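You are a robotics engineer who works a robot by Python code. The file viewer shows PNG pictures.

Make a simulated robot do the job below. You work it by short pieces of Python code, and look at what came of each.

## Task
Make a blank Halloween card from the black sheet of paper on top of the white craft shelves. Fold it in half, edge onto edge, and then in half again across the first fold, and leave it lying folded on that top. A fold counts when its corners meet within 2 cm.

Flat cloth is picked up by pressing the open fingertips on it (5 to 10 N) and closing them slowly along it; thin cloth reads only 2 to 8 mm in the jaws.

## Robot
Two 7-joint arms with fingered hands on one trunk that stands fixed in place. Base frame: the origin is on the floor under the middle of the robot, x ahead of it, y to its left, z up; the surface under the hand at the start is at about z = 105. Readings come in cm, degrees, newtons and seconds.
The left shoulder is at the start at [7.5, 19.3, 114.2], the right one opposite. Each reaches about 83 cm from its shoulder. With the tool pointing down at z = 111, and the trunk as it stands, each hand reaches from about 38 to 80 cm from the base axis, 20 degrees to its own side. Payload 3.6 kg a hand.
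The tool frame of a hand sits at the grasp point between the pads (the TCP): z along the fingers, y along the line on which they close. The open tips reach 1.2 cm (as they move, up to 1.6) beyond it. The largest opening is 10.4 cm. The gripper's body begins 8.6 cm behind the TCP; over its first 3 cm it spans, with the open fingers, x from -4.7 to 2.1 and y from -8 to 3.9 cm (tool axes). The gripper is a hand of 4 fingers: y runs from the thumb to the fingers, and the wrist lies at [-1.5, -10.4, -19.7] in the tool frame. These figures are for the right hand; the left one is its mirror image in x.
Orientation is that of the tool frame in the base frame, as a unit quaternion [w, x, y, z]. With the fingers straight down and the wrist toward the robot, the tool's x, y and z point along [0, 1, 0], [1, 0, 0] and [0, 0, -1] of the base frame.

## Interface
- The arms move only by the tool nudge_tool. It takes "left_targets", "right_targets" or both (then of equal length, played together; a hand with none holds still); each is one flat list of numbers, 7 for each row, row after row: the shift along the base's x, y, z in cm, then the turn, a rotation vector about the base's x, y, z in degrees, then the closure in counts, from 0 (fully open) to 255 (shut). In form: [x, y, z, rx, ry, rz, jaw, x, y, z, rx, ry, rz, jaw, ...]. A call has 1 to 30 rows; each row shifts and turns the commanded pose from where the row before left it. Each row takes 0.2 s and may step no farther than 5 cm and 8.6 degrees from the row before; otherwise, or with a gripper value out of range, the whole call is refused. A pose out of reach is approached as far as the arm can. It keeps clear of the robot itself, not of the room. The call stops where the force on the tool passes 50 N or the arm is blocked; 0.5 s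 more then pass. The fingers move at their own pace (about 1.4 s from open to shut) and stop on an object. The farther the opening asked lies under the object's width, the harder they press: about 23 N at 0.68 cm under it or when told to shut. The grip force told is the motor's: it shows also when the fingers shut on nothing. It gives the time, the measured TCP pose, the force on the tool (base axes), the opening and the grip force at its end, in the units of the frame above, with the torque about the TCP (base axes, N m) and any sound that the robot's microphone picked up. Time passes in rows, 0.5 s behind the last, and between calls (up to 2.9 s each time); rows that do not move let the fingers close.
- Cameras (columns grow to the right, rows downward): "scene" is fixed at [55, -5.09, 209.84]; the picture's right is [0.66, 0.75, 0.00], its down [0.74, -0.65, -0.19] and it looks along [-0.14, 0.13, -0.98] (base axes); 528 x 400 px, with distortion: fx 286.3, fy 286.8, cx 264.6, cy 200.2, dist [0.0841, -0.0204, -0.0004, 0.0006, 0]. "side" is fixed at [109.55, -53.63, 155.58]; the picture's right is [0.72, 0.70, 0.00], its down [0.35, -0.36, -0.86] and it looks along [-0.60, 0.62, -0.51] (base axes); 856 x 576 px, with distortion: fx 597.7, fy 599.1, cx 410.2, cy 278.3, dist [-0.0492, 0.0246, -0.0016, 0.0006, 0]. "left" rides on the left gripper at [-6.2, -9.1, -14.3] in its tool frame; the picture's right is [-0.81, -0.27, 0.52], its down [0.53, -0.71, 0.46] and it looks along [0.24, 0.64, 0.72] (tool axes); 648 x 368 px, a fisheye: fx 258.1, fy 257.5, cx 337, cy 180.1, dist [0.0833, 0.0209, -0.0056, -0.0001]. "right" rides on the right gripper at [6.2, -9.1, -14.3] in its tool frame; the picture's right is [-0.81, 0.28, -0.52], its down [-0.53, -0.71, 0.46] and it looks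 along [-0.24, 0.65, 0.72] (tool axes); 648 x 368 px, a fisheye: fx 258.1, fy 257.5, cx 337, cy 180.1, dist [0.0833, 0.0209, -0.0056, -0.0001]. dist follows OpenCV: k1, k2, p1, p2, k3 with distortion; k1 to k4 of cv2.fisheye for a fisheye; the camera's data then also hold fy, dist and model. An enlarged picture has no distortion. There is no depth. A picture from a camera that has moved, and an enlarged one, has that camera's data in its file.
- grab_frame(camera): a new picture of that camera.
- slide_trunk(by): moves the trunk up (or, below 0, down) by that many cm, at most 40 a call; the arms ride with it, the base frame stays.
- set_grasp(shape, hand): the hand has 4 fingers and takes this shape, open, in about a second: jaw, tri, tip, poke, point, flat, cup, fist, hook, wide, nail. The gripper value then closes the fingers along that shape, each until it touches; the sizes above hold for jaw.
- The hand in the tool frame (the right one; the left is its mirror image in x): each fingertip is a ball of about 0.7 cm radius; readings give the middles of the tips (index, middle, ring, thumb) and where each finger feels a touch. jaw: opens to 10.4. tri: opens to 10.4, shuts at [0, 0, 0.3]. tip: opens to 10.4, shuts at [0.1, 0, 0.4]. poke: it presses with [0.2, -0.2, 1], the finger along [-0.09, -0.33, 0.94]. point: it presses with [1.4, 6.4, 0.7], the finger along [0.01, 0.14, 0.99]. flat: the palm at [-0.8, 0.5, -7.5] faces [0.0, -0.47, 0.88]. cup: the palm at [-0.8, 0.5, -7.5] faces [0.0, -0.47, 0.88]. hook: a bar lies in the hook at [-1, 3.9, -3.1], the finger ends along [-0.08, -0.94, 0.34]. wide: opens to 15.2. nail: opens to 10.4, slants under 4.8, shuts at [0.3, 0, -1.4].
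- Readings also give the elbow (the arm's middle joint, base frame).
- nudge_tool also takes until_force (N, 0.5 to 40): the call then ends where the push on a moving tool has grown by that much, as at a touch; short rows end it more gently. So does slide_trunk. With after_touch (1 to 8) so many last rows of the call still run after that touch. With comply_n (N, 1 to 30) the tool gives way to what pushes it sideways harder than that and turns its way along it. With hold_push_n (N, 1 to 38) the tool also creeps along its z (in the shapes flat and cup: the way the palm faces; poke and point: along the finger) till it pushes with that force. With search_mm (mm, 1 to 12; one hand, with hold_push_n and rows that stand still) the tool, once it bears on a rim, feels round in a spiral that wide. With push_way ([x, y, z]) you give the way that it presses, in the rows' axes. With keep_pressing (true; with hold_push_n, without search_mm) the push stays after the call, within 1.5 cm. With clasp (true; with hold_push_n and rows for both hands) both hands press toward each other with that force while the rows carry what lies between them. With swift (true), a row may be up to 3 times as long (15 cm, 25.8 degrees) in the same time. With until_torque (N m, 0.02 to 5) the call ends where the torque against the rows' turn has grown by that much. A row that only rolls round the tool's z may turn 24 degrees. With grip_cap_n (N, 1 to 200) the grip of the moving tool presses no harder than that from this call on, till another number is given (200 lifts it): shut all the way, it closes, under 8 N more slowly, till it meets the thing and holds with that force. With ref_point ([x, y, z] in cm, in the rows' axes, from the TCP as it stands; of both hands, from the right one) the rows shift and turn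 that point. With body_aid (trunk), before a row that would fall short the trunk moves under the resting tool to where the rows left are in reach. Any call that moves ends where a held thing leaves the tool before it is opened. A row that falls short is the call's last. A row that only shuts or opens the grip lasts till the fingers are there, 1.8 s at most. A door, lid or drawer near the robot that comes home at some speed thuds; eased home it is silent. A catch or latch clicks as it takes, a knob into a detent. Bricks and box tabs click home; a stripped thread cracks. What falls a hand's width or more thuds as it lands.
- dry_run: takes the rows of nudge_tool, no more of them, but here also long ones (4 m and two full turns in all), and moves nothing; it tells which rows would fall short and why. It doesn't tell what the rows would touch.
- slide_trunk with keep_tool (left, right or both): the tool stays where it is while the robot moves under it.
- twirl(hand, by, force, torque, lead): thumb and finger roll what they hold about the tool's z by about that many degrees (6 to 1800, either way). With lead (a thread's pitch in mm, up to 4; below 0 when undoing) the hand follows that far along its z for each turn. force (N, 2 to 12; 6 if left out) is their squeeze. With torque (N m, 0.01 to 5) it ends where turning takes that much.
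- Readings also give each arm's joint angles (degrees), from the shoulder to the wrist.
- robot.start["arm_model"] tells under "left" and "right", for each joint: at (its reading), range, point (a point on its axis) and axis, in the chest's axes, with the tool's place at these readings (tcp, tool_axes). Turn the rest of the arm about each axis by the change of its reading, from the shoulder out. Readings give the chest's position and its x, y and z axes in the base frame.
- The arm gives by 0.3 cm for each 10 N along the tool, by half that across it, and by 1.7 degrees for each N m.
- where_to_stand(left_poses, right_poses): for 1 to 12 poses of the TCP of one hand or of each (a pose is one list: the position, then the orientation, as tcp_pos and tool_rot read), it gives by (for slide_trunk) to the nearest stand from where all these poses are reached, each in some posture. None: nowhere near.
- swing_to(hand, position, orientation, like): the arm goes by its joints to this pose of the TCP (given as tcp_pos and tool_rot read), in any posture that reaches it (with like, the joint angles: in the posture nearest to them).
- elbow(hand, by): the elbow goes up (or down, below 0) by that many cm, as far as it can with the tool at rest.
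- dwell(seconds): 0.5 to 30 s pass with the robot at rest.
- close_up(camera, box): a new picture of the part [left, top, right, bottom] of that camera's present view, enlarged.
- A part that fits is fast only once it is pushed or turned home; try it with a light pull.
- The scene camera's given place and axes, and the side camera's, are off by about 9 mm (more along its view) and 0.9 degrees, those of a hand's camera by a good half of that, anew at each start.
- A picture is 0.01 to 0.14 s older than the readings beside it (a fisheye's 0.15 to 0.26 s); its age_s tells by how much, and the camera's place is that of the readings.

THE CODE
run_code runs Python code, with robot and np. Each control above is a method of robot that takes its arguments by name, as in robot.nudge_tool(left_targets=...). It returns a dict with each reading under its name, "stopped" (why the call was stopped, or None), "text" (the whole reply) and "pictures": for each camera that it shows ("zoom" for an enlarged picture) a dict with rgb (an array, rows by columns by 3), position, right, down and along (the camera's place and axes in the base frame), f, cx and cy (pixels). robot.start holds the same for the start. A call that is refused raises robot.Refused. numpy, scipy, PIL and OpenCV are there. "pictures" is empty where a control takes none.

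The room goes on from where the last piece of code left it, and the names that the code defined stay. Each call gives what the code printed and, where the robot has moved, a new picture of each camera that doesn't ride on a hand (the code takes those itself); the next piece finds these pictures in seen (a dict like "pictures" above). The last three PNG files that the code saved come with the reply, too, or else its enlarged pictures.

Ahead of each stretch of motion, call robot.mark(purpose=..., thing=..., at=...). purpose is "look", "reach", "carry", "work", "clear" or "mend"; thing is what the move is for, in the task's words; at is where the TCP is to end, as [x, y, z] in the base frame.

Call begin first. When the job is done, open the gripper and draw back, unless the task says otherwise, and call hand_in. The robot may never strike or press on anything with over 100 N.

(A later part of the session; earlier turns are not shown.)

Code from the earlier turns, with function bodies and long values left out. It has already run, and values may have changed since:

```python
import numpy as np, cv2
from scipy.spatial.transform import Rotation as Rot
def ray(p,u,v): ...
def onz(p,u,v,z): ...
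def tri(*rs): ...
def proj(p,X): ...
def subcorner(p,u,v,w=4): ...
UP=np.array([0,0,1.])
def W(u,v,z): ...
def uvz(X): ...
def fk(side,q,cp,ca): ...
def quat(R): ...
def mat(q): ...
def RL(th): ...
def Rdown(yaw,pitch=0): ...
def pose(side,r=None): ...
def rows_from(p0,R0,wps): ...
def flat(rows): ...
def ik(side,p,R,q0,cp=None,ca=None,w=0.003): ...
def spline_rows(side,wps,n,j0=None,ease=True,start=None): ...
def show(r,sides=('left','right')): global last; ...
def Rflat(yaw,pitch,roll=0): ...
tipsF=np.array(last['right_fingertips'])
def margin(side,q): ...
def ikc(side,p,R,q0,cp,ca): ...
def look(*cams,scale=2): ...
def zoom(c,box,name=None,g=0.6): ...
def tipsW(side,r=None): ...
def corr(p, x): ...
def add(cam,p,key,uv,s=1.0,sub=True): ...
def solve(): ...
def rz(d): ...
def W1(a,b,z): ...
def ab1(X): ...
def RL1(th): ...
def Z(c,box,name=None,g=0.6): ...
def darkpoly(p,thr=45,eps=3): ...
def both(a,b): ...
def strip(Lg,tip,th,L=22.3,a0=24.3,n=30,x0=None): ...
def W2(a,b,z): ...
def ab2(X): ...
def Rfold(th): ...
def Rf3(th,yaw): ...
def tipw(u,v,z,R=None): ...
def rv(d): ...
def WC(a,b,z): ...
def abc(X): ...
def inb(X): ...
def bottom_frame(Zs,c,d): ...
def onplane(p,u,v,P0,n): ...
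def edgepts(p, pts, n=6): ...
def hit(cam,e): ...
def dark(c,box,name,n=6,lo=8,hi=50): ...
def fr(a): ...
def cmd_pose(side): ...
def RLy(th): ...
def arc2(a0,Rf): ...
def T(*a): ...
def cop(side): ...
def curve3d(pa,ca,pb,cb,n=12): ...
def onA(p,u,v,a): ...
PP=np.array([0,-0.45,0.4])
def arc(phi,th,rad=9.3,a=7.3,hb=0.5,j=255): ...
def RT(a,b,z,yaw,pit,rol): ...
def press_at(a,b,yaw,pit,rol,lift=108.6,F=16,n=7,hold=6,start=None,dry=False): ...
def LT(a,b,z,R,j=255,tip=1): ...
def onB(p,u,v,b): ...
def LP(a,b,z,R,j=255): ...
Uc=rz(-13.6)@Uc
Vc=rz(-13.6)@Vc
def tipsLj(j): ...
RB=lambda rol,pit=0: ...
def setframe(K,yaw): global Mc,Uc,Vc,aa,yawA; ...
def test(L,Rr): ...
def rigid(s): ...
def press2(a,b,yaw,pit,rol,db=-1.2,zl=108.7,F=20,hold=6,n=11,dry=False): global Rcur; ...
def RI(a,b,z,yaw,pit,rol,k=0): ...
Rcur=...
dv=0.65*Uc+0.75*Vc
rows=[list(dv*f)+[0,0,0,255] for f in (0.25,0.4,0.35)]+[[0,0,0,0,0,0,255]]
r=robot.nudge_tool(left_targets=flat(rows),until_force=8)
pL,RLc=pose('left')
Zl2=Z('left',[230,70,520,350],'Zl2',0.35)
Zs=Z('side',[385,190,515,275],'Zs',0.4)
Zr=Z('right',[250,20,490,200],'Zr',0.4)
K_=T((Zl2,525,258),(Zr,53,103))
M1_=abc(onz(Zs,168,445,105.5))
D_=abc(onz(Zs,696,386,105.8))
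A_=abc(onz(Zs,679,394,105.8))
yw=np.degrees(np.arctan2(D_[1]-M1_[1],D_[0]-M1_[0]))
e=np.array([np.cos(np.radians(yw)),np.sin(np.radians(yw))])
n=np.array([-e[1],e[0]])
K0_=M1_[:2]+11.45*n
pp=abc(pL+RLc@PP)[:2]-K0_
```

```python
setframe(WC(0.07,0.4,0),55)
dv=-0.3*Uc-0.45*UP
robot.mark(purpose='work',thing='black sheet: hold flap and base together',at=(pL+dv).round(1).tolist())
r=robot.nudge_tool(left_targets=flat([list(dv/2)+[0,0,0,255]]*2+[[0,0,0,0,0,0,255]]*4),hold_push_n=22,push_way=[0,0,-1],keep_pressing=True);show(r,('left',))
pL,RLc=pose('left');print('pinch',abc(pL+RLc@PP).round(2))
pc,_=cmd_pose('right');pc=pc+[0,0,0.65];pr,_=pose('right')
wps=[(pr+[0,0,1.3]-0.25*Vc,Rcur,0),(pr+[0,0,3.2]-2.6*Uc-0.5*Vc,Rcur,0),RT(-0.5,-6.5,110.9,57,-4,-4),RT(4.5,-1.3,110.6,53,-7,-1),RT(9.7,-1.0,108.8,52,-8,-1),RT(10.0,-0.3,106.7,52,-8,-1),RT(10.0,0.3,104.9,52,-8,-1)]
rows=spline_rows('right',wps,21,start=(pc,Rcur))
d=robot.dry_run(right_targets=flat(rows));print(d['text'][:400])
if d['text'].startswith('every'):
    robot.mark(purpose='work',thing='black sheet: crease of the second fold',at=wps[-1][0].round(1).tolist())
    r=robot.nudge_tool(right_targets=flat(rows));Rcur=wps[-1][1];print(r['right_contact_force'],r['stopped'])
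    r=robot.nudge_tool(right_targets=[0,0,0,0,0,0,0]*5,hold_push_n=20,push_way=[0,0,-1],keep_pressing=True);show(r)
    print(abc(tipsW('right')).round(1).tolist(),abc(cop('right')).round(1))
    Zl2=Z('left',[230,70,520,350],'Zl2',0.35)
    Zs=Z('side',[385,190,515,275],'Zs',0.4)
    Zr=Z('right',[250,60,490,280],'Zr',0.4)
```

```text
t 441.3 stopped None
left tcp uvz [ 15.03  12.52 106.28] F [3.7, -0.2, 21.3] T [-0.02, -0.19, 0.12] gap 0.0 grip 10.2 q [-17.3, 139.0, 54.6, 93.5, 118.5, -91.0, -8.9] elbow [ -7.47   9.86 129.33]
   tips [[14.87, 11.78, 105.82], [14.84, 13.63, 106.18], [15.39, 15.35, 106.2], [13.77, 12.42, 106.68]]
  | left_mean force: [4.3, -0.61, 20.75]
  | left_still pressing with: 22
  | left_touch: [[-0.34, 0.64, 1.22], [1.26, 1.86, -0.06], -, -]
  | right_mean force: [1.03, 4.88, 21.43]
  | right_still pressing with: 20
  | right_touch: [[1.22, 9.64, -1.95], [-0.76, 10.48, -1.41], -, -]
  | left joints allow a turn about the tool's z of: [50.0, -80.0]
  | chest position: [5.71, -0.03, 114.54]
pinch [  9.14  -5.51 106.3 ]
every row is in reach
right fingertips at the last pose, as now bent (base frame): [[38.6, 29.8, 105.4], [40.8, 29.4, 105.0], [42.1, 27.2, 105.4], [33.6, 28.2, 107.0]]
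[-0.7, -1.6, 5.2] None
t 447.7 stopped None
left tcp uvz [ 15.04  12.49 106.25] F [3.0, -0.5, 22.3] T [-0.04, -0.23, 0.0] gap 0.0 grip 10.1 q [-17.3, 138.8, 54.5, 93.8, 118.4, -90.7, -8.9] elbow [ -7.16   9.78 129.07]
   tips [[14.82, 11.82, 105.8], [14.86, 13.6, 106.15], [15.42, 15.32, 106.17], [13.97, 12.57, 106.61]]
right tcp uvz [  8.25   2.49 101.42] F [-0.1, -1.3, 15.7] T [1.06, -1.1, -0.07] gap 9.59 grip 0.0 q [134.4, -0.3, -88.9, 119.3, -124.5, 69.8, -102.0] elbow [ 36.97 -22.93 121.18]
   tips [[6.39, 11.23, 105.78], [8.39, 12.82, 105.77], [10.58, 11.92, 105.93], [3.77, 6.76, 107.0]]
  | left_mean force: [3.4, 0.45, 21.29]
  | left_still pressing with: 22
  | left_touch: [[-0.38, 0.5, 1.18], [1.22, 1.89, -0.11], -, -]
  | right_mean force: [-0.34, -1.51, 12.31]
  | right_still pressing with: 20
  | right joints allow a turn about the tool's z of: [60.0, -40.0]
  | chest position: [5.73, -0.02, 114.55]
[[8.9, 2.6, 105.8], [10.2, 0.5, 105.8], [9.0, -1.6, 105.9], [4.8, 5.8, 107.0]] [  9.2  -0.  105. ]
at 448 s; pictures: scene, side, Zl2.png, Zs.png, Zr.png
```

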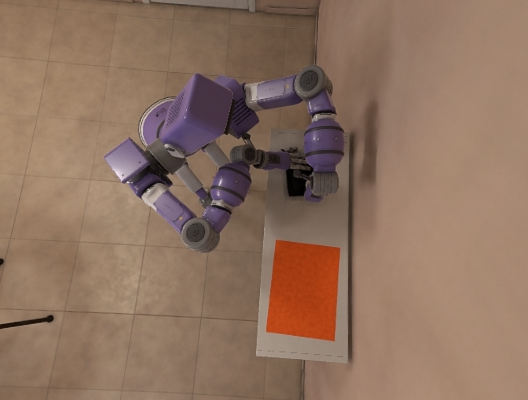

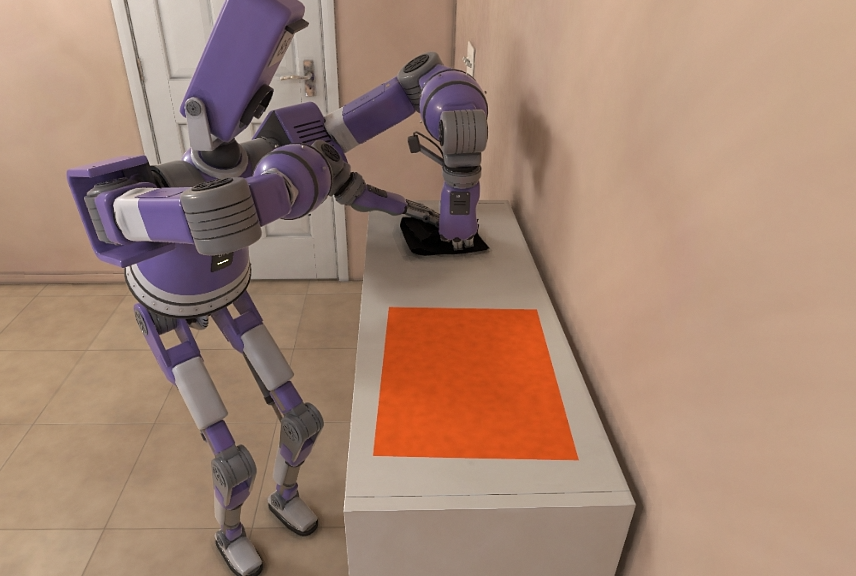

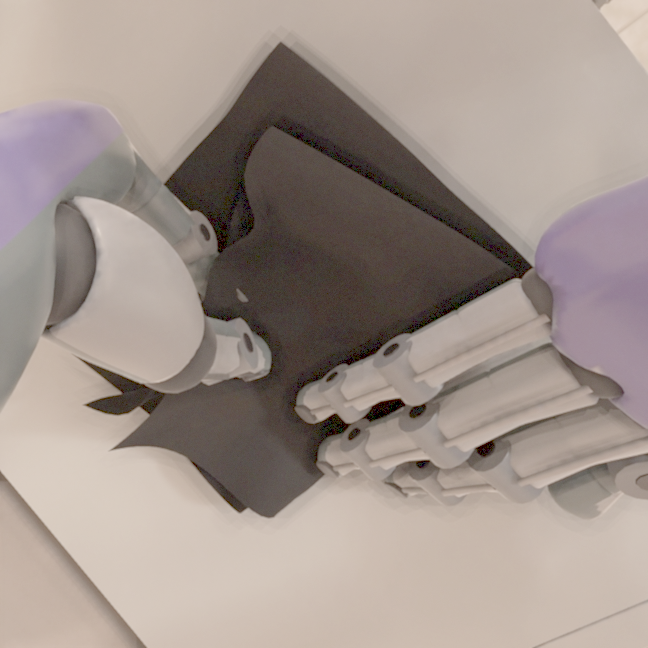

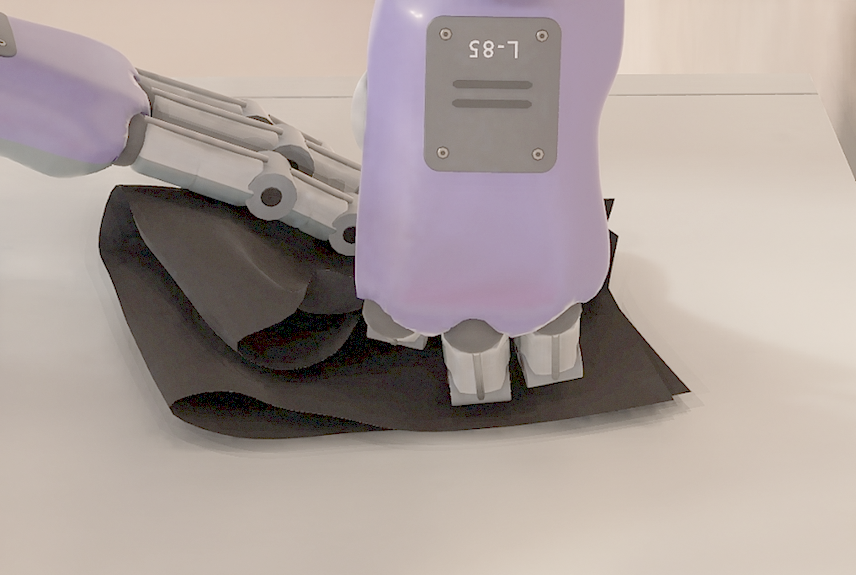

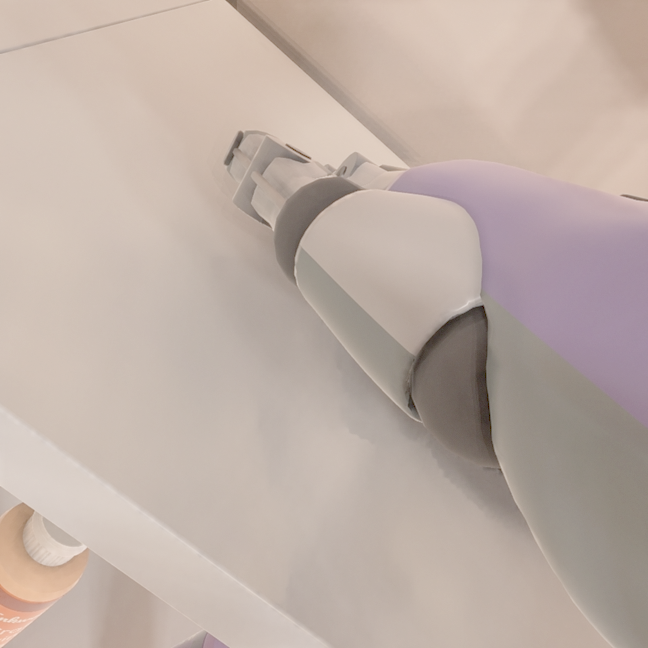

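```python
M1_=np.array(T((Zs,170,408),(Zl2,280,42))[0]);D_=np.array(T((Zs,692,392),(Zl2,75,356))[0]);print(M1_,D_,abc(onz(Zs,674,399,105.9)))
for q in [(240,512),(270,518),(322,477)]: print(q,abc(onz(Zl2,*q,105.5)).round(1))
print('M2',T((Zs,238,345),(Zl2,274,125)))
for z in (106,107,108): print(abc(onz(Zs,100,245,z)).round(1),abc(onz(Zs,117,186,z)).round(1),abc(onz(Zl2,530,265,z)).round(1))
```

```text
[ -0.  -11.2 106.5] [ 15.3 -10.1 104.9] [ 13.96 -12.29 105.9 ]
(240, 512) [ 15.2  -0.2 105.5]
(270, 518) [ 14.4   0.8 105.5]
(322, 477) [ 11.3   1.  105.5]
M2 ([2.2, -9.5, 107.4], [0.15, 0.15])
[  0.3   0.3 106. ] [  1.6   4.3 106. ] [  0.   0. 106.]
[ -0.1  -1.8 107. ] [  1.2   2.1 107. ] [  0.1  -0.4 107. ]
[ -0.5  -3.9 108. ] [  0.8  -0.1 108. ] [  0.3  -0.9 108. ]
at 448 s; pictures: none, as the robot has not moved
```

```python
def press3(a,b,yaw,pit,rol,k=0,db=-1.1,zl=109.0,F=20,hold=5,n=11,dry=False):
    global Rcur
    pc,_=cmd_pose('right');pc=pc+[0,0,0.65];pr,_=pose('right')
    cur=abc(pr+Rcur@tipsF[k])
    wps=[(pr+[0,0,2.2],Rcur,0),RI(0.6*cur[0]+0.4*a,0.6*cur[1]+0.4*(b+db),zl+0.3,yaw,pit,rol,k),RI(a,b+db,zl-0.3,yaw,pit,rol,k),RI(a,b+0.35*db,106.8,yaw,pit,rol,k),RI(a,b,104.9,yaw,pit,rol,k)]
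    rows=spline_rows('right',wps,n,start=(pc,Rcur))
    d=robot.dry_run(right_targets=flat(rows));print(d['text'].split('\n')[0][:300])
    if dry or not d['text'].startswith('every row'): return False
    robot.mark(purpose='work',thing='black sheet: crease of the second fold',at=wps[-1][0].round(1).tolist())
    r=robot.nudge_tool(right_targets=flat(rows));Rcur=wps[-1][1]
    print('F',r['right_contact_force'],r['stopped'])
    r=robot.nudge_tool(right_targets=[0,0,0,0,0,0,0]*hold,hold_push_n=F,push_way=[0,0,-1],keep_pressing=True);show(r)
    print(abc(tipsW('right')).round(1).tolist(),abc(cop('right')).round(1))
    return True
press3(5.7,0.2,52,-7,-6,zl=109.3,F=22)
Zl2=Z('left',[230,70,520,350],'Zl2',0.35)
Zs=Z('side',[385,190,515,275],'Zs',0.4)
Zr=Z('right',[250,60,490,280],'Zr',0.4)
```

```text
every row is in reach
F [0.5, -2.3, 9.2] None
t 452.5 stopped None
left tcp uvz [ 14.88  12.5  106.15] F [3.9, -1.6, 21.5] T [-0.02, -0.29, 0.01] gap 0.0 grip 9.9 q [-17.3, 139.0, 54.5, 93.7, 118.4, -90.8, -8.9] elbow [ -7.43   9.69 129.19]
   tips [[14.51, 11.82, 105.77], [14.63, 13.64, 106.17], [15.24, 15.33, 106.07], [13.75, 12.42, 106.52]]
right tcp uvz [ 11.52  -0.41 101.68] F [0.1, -1.0, 16.0] T [1.19, -0.97, -0.19] gap 0.0 grip 0.1 q [136.3, 4.7, -88.8, 125.9, -123.1, 73.8, -103.5] elbow [ 38.95 -24.77 122.1 ]
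   tips [[8.9, 8.7, 106.15], [11.48, 9.9, 105.83], [13.73, 8.91, 106.04], [6.6, 3.98, 106.85]]
  | left_mean force: [3.85, -0.25, 20.98]
  | left_still pressing with: 22
  | left_touch: [[-0.44, 0.49, 1.1], [1.15, 1.8, -0.1], -, -]
  | right_mean force: [0.26, -2.51, 12.8]
  | right_still pressing with: 22
  | right hand out of reach, approached as far as the arm can: row 4 (row 4: the arm would meet the robot's body; short by 0.0 cm and 0.0 degrees)
  | right joints allow a turn about the tool's z of: [0.0, -40.0]
  | chest position: [5.72, -0.03, 114.55]
[[6.0, 0.5, 106.2], [6.9, -2.2, 105.8], [5.6, -4.3, 106.0], [1.6, 3.4, 106.8]] [  6.1  -1.7 105. ]
at 453 s; pictures: scene, side, Zl2.png, Zs.png, Zr.png
```

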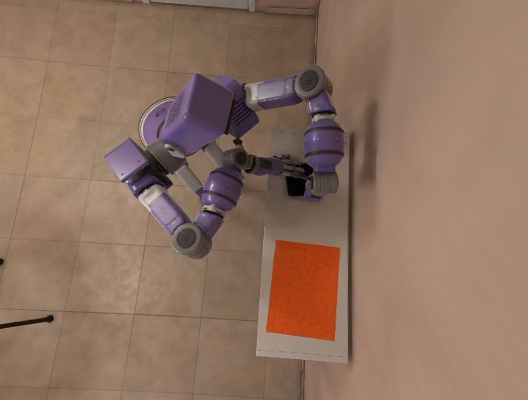

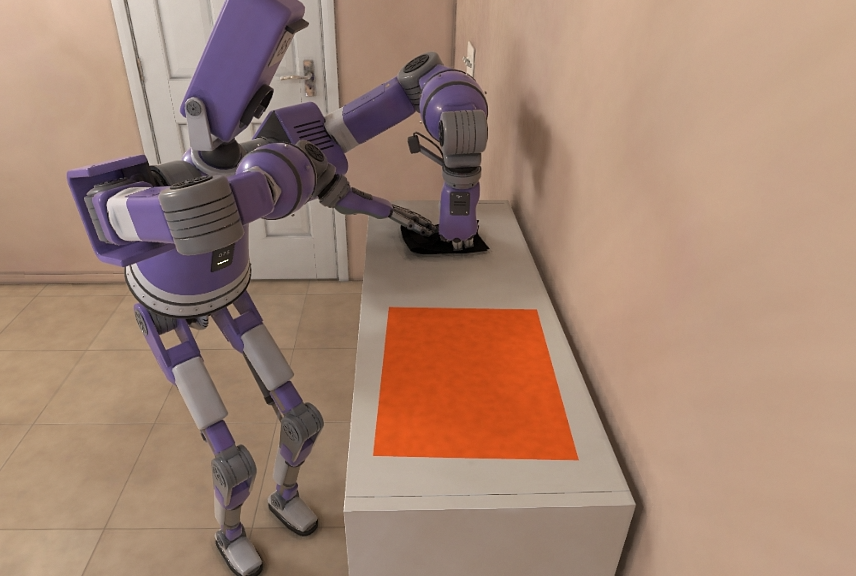

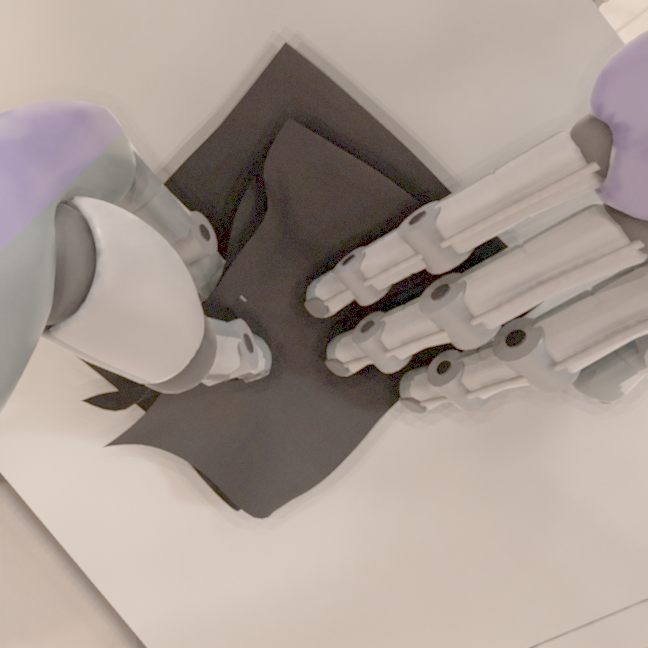

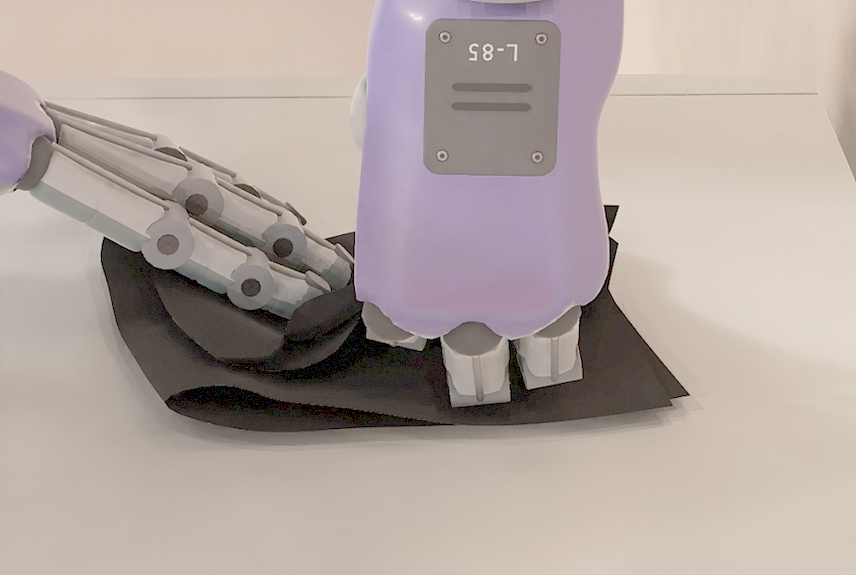

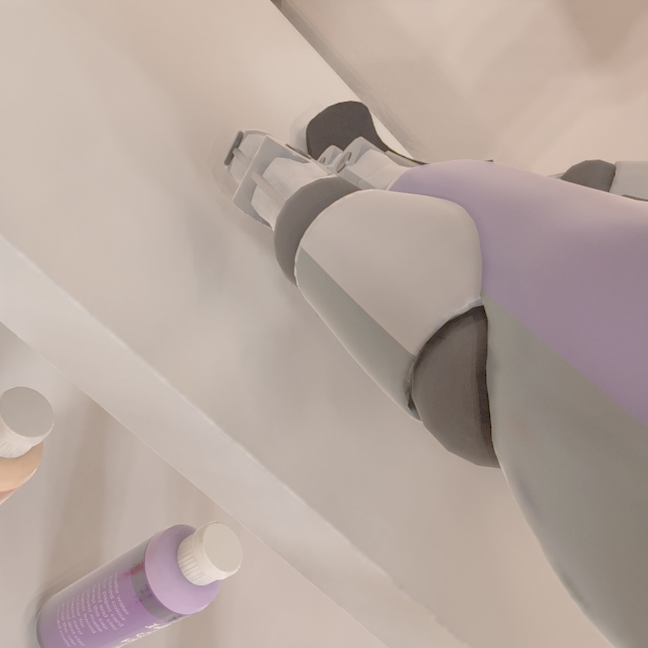

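```python
print(T((Zs,165,403),(Zl2,286,43)),abc(onz(Zs,690,395,105.7)).round(1),abc(onz(Zs,672,405,105.9)).round(1))
for q in [(240,510),(265,518),(330,478),(365,437),(400,400),(508,245)]: print(q,abc(onz(Zl2,*q,106.0)).round(1))
print('M2',T((Zs,222,357),(Zl2,289,120)))
for args in [(6.3,0.0,52,-7,0),(6.3,0.0,55,-5,0),(2.6,0.1,56,-2,0),(2.6,0.1,58,2,2)]:
    print(args,end=' ');press3(*args,k=1,zl=109.0,dry=True)
```

```text
([-0.1, -11.0, 106.6], [0.13, 0.13]) [ 14.6 -11.8 105.7] [ 13.8 -12.6 105.9]
(240, 510) [ 14.6  -0.5 106. ]
(265, 518) [ 14.1   0.5 106. ]
(330, 478) [ 10.8   1.  106. ]
(365, 437) [  8.5   0.7 106. ]
(400, 400) [  6.5   0.5 106. ]
(508, 245) [ -0.1  -1.  106. ]
M2 ([1.7, -9.3, 106.9], [0.2, 0.2])
(6.3, 0.0, 52, -7, 0) every row is in reach
(6.3, 0.0, 55, -5, 0) every row is in reach
(2.6, 0.1, 56, -2, 0) every row is in reach
(2.6, 0.1, 58, 2, 2) every row is in reach
at 453 s; pictures: scene, side
```

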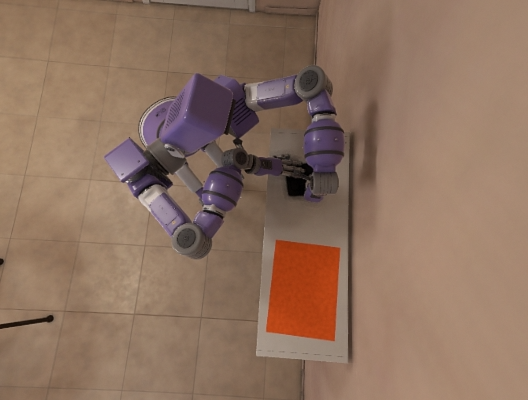

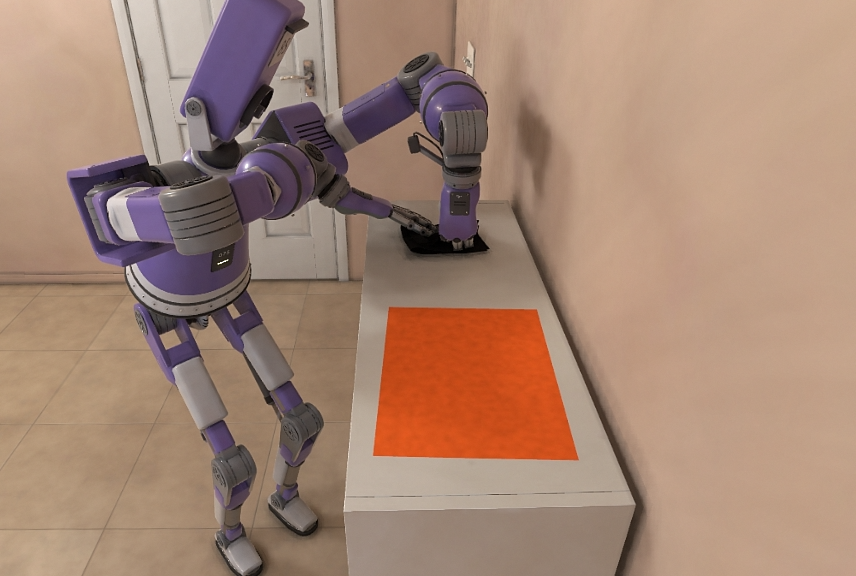

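```python
press3(6.6,0.1,53,-6,0,k=1,db=-1.0,zl=108.9,F=22,n=10)
Zl2=Z('left',[230,70,520,350],'Zl2',0.35)
Zs=Z('side',[385,190,515,275],'Zs',0.4)
Zr=Z('right',[250,60,490,280],'Zr',0.4)
```

```text
every row is in reach
F [-0.9, -2.0, 5.3] None
t 456.9 stopped None
left tcp uvz [ 14.88  12.5  106.14] F [3.8, -0.3, 20.8] T [-0.06, -0.25, -0.06] gap 0.0 grip 10.3 q [-17.4, 139.0, 54.4, 93.7, 118.4, -90.9, -9.0] elbow [ -7.43   9.69 129.19]
   tips [[14.51, 11.82, 105.76], [14.73, 13.68, 106.17], [15.25, 15.33, 106.06], [13.77, 12.58, 106.58]]
right tcp uvz [  8.96  -0.93 101.7 ] F [-1.8, -3.5, 16.6] T [1.27, -1.28, -0.07] gap 9.6 grip 0.1 q [133.9, 4.1, -86.9, 126.3, -122.4, 71.6, -101.8] elbow [ 38.85 -24.55 120.82]
   tips [[6.79, 7.93, 105.85], [9.0, 9.53, 105.83], [11.24, 8.71, 105.9], [4.44, 3.37, 107.28]]
  | left_mean force: [4.19, -0.19, 20.71]
  | left_still pressing with: 22
  | left_touch: [[-0.33, 0.52, 1.14], [1.25, 1.8, -0.12], -, -]
  | right_mean force: [-1.94, -2.91, 12.53]
  | right_still pressing with: 22
  | right hand out of reach, approached as far as the arm can: row 5 (row 5: the arm would meet the robot's body; short by 0.0 cm and 0.0 degrees)
  | right joints allow a turn about the tool's z of: [0.0, -40.0]
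  | chest position: [5.71, -0.05, 114.55]
[[5.5, 2.7, 105.8], [6.8, 0.3, 105.8], [5.7, -1.8, 105.9], [1.3, 5.6, 107.3]] [  6.4  -0.3 105. ]
at 457 s; pictures: scene, side, Zl2.png, Zs.png, Zr.png
```

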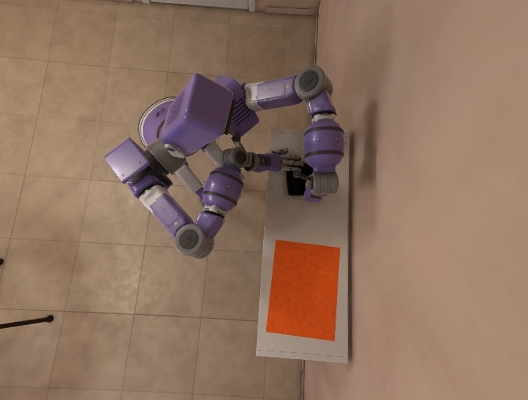

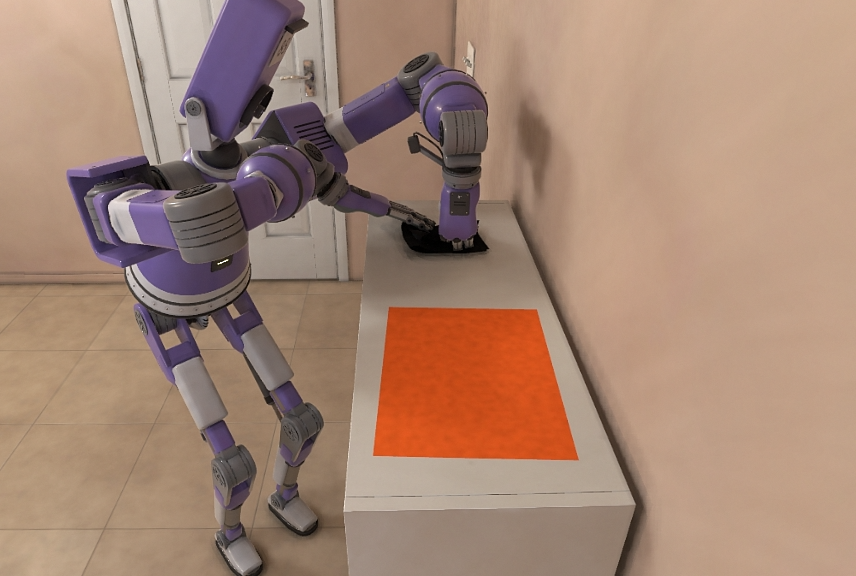

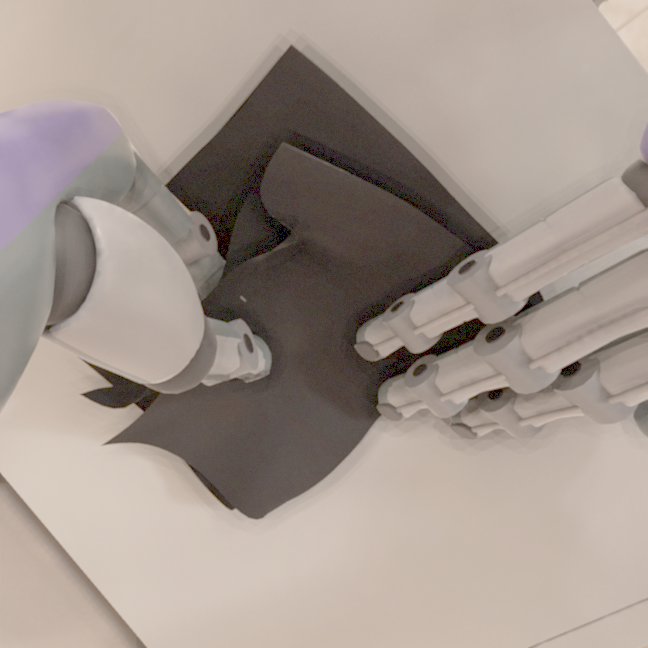

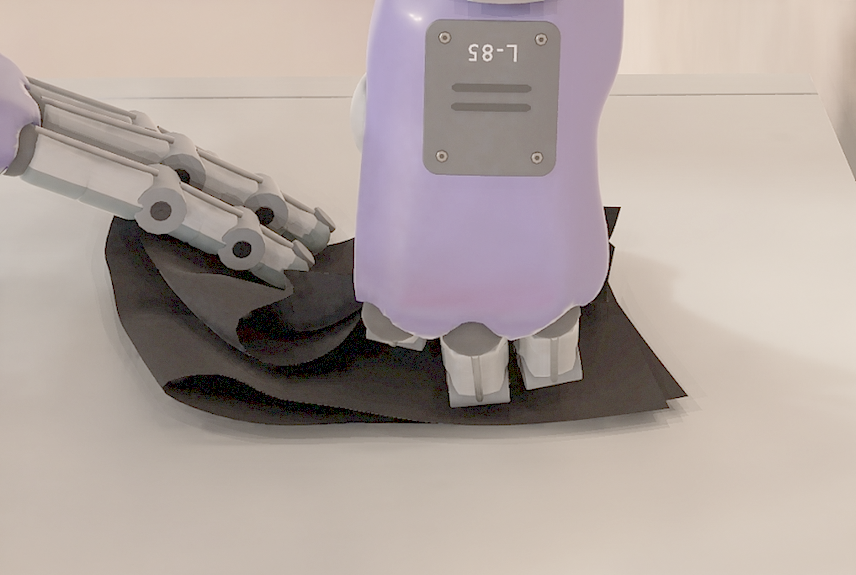

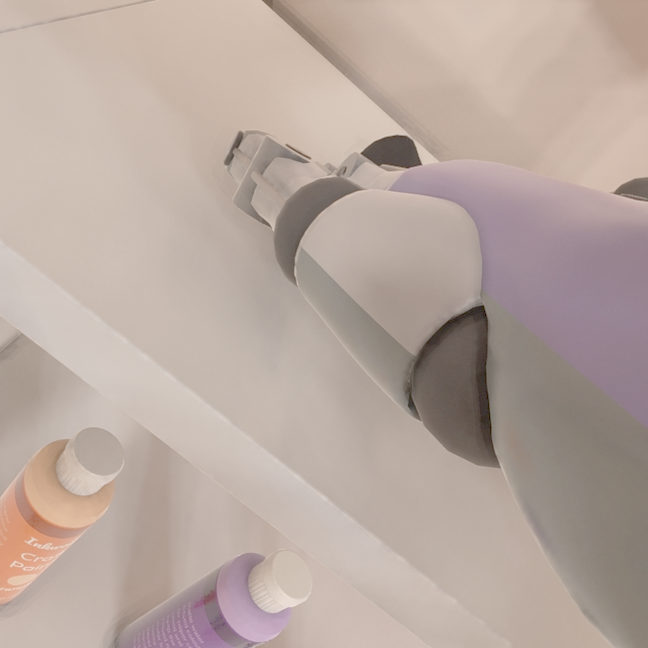

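```python
print(T((Zs,163,388),(Zl2,292,45)),abc(onz(Zs,688,397,105.7)).round(1))
for q in [(258,519),(330,472),(378,415)]: print(q,abc(onz(Zl2,*q,105.8)).round(1))
print([abc(onz(Zl2,542,297,z)).round(1).tolist() for z in (106,107,108)])
print([onA(Zs,105,255,0.2).round(1),onA(Zs,114,208,0.6).round(1)])
print('M2',T((Zs,237,325),(Zl2,284,142)))
```

```text
([-0.2, -10.7, 106.9], [0.15, 0.15]) [ 14.5 -11.9 105.7]
(258, 519) [ 14.5   0.4 105.8]
(330, 472) [ 10.7   0.9 105.8]
(378, 415) [  7.5   0.5 105.8]
[[0.5, 1.1, 106.0], [0.6, 0.6, 107.0], [0.7, 0.1, 108.0]]
[array([  0.2,  -1.1, 106.3]), array([  0.6,  -0.4, 107.5])]
M2 ([2.3, -8.9, 107.6], [0.15, 0.15])
at 457 s; pictures: none, as the robot has not moved
```

```python
press3(2.7,0.0,56,-2,1,k=1,db=-1.0,zl=109.3,F=22,n=11)
Zl2=Z('left',[230,70,520,350],'Zl2',0.35)
Zs=Z('side',[385,190,515,275],'Zs',0.4)
Zr=Z('right',[250,60,490,280],'Zr',0.4)
```

```text
every row is in reach
F [0.0, -1.7, 9.8] None
t 461.4 stopped None
left tcp uvz [ 14.88  12.5  106.13] F [3.7, -1.0, 21.0] T [-0.04, -0.21, 0.0] gap 0.0 grip 9.6 q [-17.4, 139.0, 54.4, 93.7, 118.5, -90.9, -8.9] elbow [ -7.43   9.69 129.19]
   tips [[14.51, 11.82, 105.76], [14.73, 13.68, 106.15], [15.24, 15.33, 106.05], [13.71, 12.56, 106.64]]
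right tcp uvz [ 10.19  -4.86 102.55] F [1.8, -2.2, 17.7] T [1.36, -1.19, -0.23] gap 9.6 grip 0.1 q [133.9, 9.8, -82.8, 131.4, -114.1, 72.5, -106.4] elbow [ 40.76 -26.63 121.17]
   tips [[7.64, 4.19, 106.04], [9.68, 5.78, 105.74], [12.0, 5.11, 106.01], [5.48, -0.42, 107.82]]
  | left_mean force: [2.87, -0.49, 21.34]
  | left_still pressing with: 22
  | left_touch: [[-0.35, 0.51, 1.0], [1.24, 1.77, -0.03], -, -]
  | right_mean force: [2.83, -0.56, 13.87]
  | right_still pressing with: 22
  | right joints allow a turn about the tool's z of: [10.0, -40.0]
  | chest position: [5.75, -0.03, 114.55]
[[1.7, 2.3, 106.0], [3.0, 0.1, 105.7], [2.0, -2.1, 106.0], [-2.6, 5.1, 107.8]] [  2.4  -0.5 105. ]
at 461 s; pictures: scene, side, Zl2.png, Zs.png, Zr.png
```

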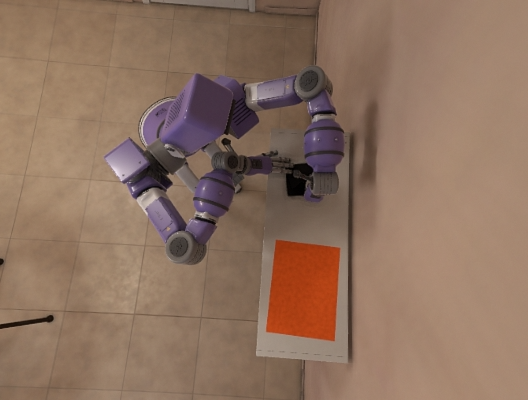

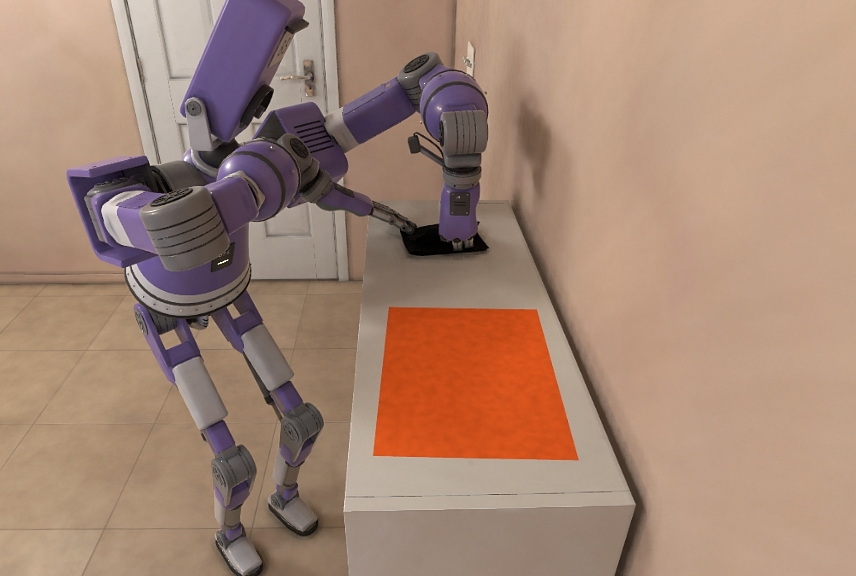

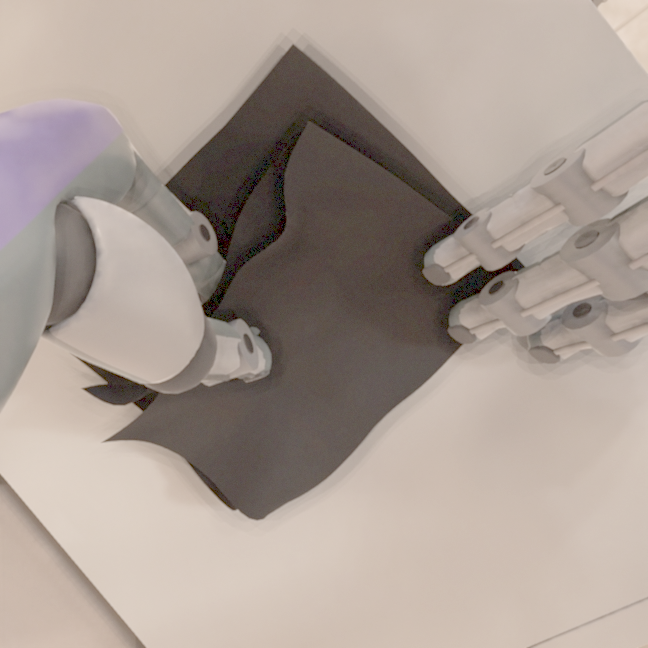

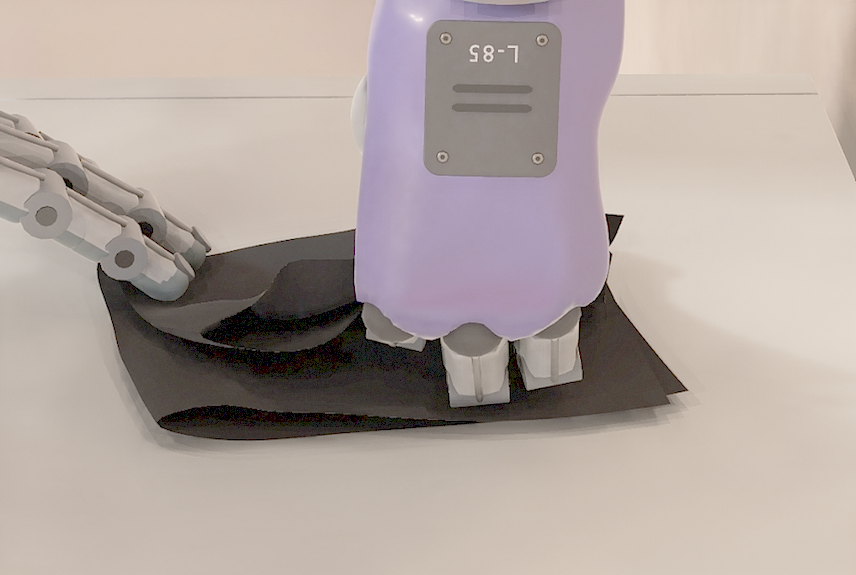

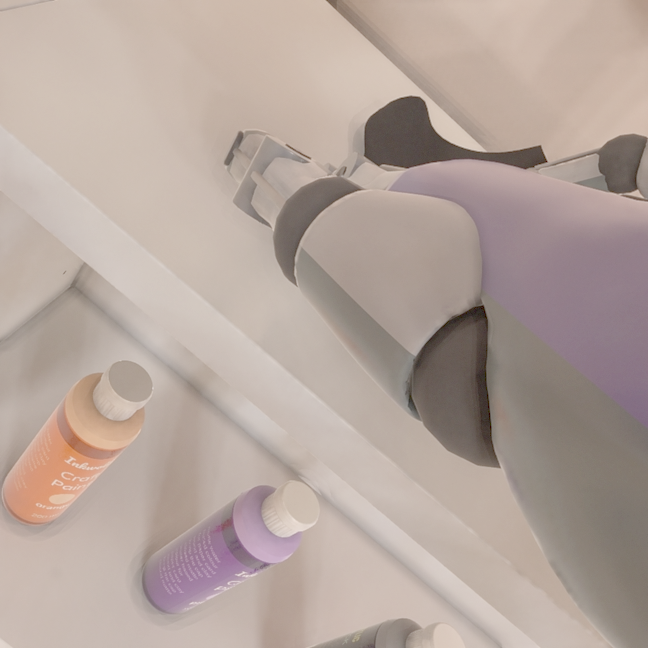

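```python
Zl4=Z('left',[400,150,490,240],'Zl4',0.3)
Zs2=Z('side',[395,215,445,260],'Zs2',0.3)
Zc=Z('scene',[278,152,322,202],'Zc',0.4)
print(T((Zs,158,423),(Zl2,293,45)),'M2',T((Zs,202,337),(Zl2,309,121)))
for q in [(258,519),(330,472),(385,415),(460,347),(515,260)]: print(q,abc(onz(Zl2,*q,105.6)).round(1))
```

```text
([-0.3, -10.9, 105.9], [0.15, 0.15]) M2 ([1.3, -8.7, 107.3], [0.18, 0.18])
(258, 519) [ 14.6   0.4 105.6]
(330, 472) [ 10.7   0.9 105.6]
(385, 415) [  7.4   0.7 105.6]
(460, 347) [  3.6   0.7 105.6]
(515, 260) [  0.1  -0.3 105.6]
at 461 s; pictures: Zl4.png, Zs2.png, Zc.png
```

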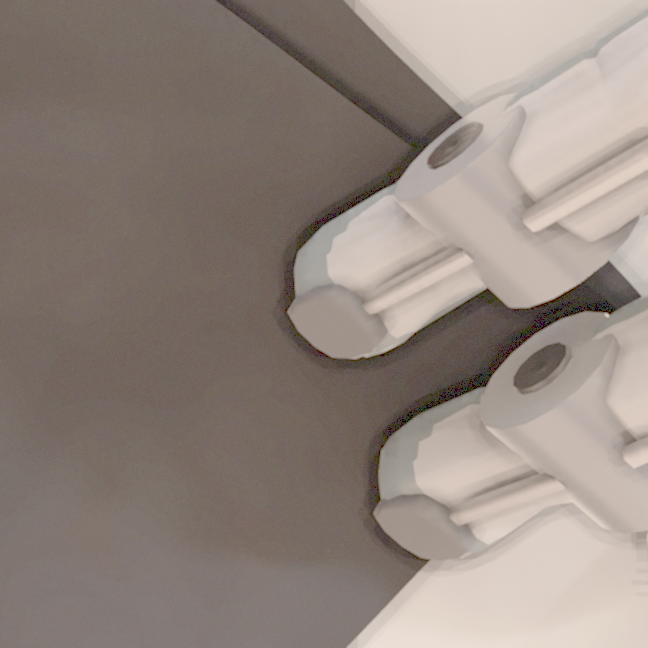

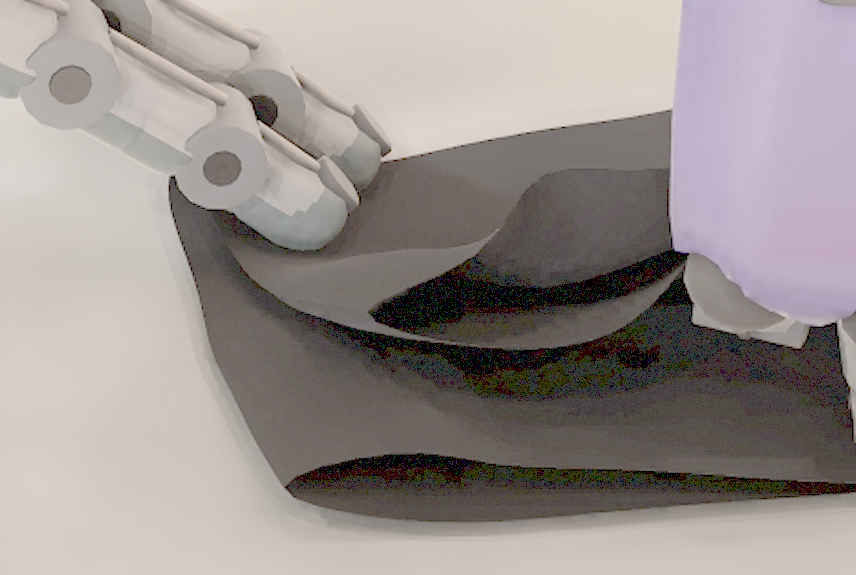

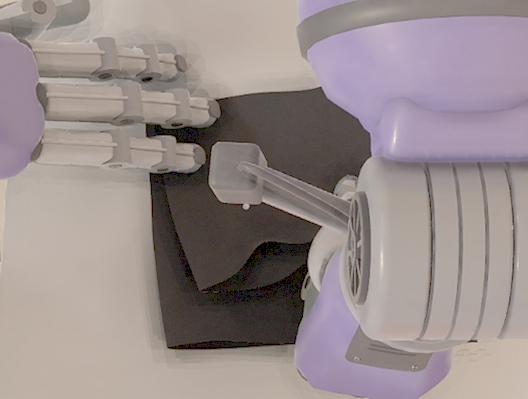

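```python
pL,RLc=pose('left');y=RLc[:,1]
rows=[[0,0,0.55,0,0,0,255],list(-0.45*y+0.35*UP)+[0,0,0,233],list(-0.45*y+0.1*UP)+[0,0,0,211],list(-0.45*y)+[0,0,0,189],list(-0.4*y-0.3*Vc)+[0,0,0,170]]
for s,z in [(0.9,0.1),(1.4,0.15),(1.7,0.25),(1.8,0.5),(1.7,0.9),(1.3,1.1),(0.7,0.8)]: rows.append(list(-s*Vc+z*UP)+[0,0,0,170])
d=robot.dry_run(left_targets=flat(rows));print(d['text'][:400])
if d['text'].startswith('every'):
    robot.mark(purpose='clear',thing='black sheet: let go of the flap',at=(pL+np.array(rows)[:,:3].sum(0)).round(1).tolist())
    r=robot.nudge_tool(left_targets=flat(rows));show(r)
    print(abc(tipsW('left')).round(1).tolist())
    Zl2=Z('left',[230,100,560,368],'Zl2',0.35)
    Zs=Z('side',[385,190,515,275],'Zs',0.4)
    Zr=Z('right',[280,60,480,200],'Zr',0.4)
```

```text
left hand would fall short: row 11, 12 (row 11: joint 2 at its end (1 is at the shoulder); short by 1.9 cm and 0.0 degrees; another posture of the arm reaches the last pose; with body_aid the robot looks for a place from which the rows are in reach)
left fingertips at the last pose, as now bent (base frame): [[52.0, 20.1, 111.0], [53.4, 21.3, 111.4], [54.8, 22.1, 111.4], [51.8, 21.2, 111.8]]
at 461 s; pictures: scene, side
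```

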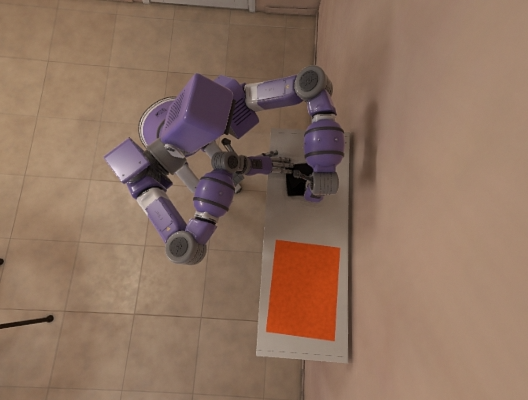

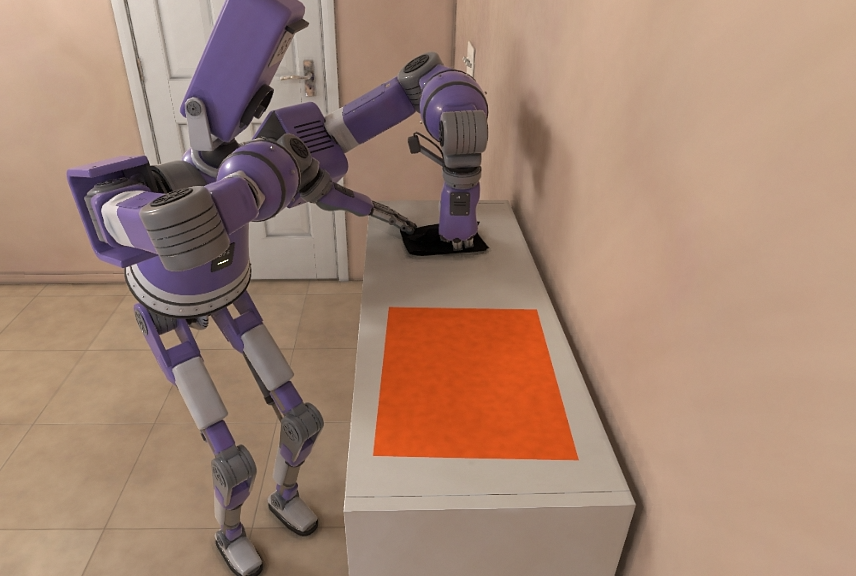

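```python
ax=Rot.from_matrix(RLy(134)@RLy(135).T).as_rotvec(degrees=True)
rows=[[0,0,0.55,0,0,0,255],list(-0.45*y+0.35*UP)+[0,0,0,233],list(-0.45*y+0.1*UP)+[0,0,0,211],list(-0.45*y)+[0,0,0,189],list(-0.4*y-0.3*Vc)+[0,0,0,170]]
for s,z,t in [(0.9,0.1,0),(1.4,0.1,1),(1.7,0.2,3),(1.8,0.5,5),(1.7,0.9,6),(1.3,1.2,6),(0.7,1.0,4)]: rows.append(list(-s*Vc+z*UP)+list(t*ax)+[170])
d=robot.dry_run(left_targets=flat(rows));print(d['text'][:400])
if d['text'].startswith('every'):
    robot.mark(purpose='clear',thing='black sheet: let go of the flap',at=(pL+np.array(rows)[:,:3].sum(0)).round(1).tolist())
    r=robot.nudge_tool(left_targets=flat(rows));show(r)
    print(abc(tipsW('left')).round(1).tolist())
    Zl2=Z('left',[230,100,560,368],'Zl2',0.35)
    Zs=Z('side',[385,190,515,275],'Zs',0.4)
    Zr=Z('right',[280,60,480,200],'Zr',0.4)
```

```text
every row is in reach
left fingertips at the last pose, as now bent (base frame): [[52.2, 19.9, 111.1], [53.4, 21.3, 111.6], [54.8, 22.2, 111.9], [51.8, 21.3, 111.5]]
t 465.0 stopped None
left tcp uvz [ 23.09  14.12 111.63] F [0.1, -0.4, 0.4] T [0.0, 0.01, 0.04] gap 3.52 grip 0.0 q [-15.1, 138.1, 61.0, 88.6, 117.8, -76.9, -9.8] elbow [ -8.21   9.44 129.98]
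   tips [[25.19, 13.42, 110.35], [25.41, 15.12, 110.56], [25.72, 16.78, 111.13], [20.6, 14.27, 112.23]]
right tcp uvz [ 10.26  -4.64 102.3 ] F [1.2, -1.0, 21.6] T [1.72, -1.38, -0.25] gap 9.6 grip 0.1 q [133.5, 10.1, -83.1, 132.1, -115.7, 72.1, -105.9] elbow [ 41.07 -26.98 120.88]
   tips [[7.68, 4.32, 105.97], [9.74, 5.75, 105.62], [11.96, 5.15, 105.79], [5.54, -0.33, 107.67]]
  | right_still pressing with: 22
  | left joints allow a turn about the tool's z of: [50.0, -80.0]
  | chest position: [5.8, 0.02, 114.55]
[[8.5, -16.3, 110.3], [10.2, -16.7, 110.6], [11.8, -17.3, 111.1], [10.0, -11.8, 112.2]]
at 465 s; pictures: scene, side, Zl2.png, Zs.png, Zr.png
```

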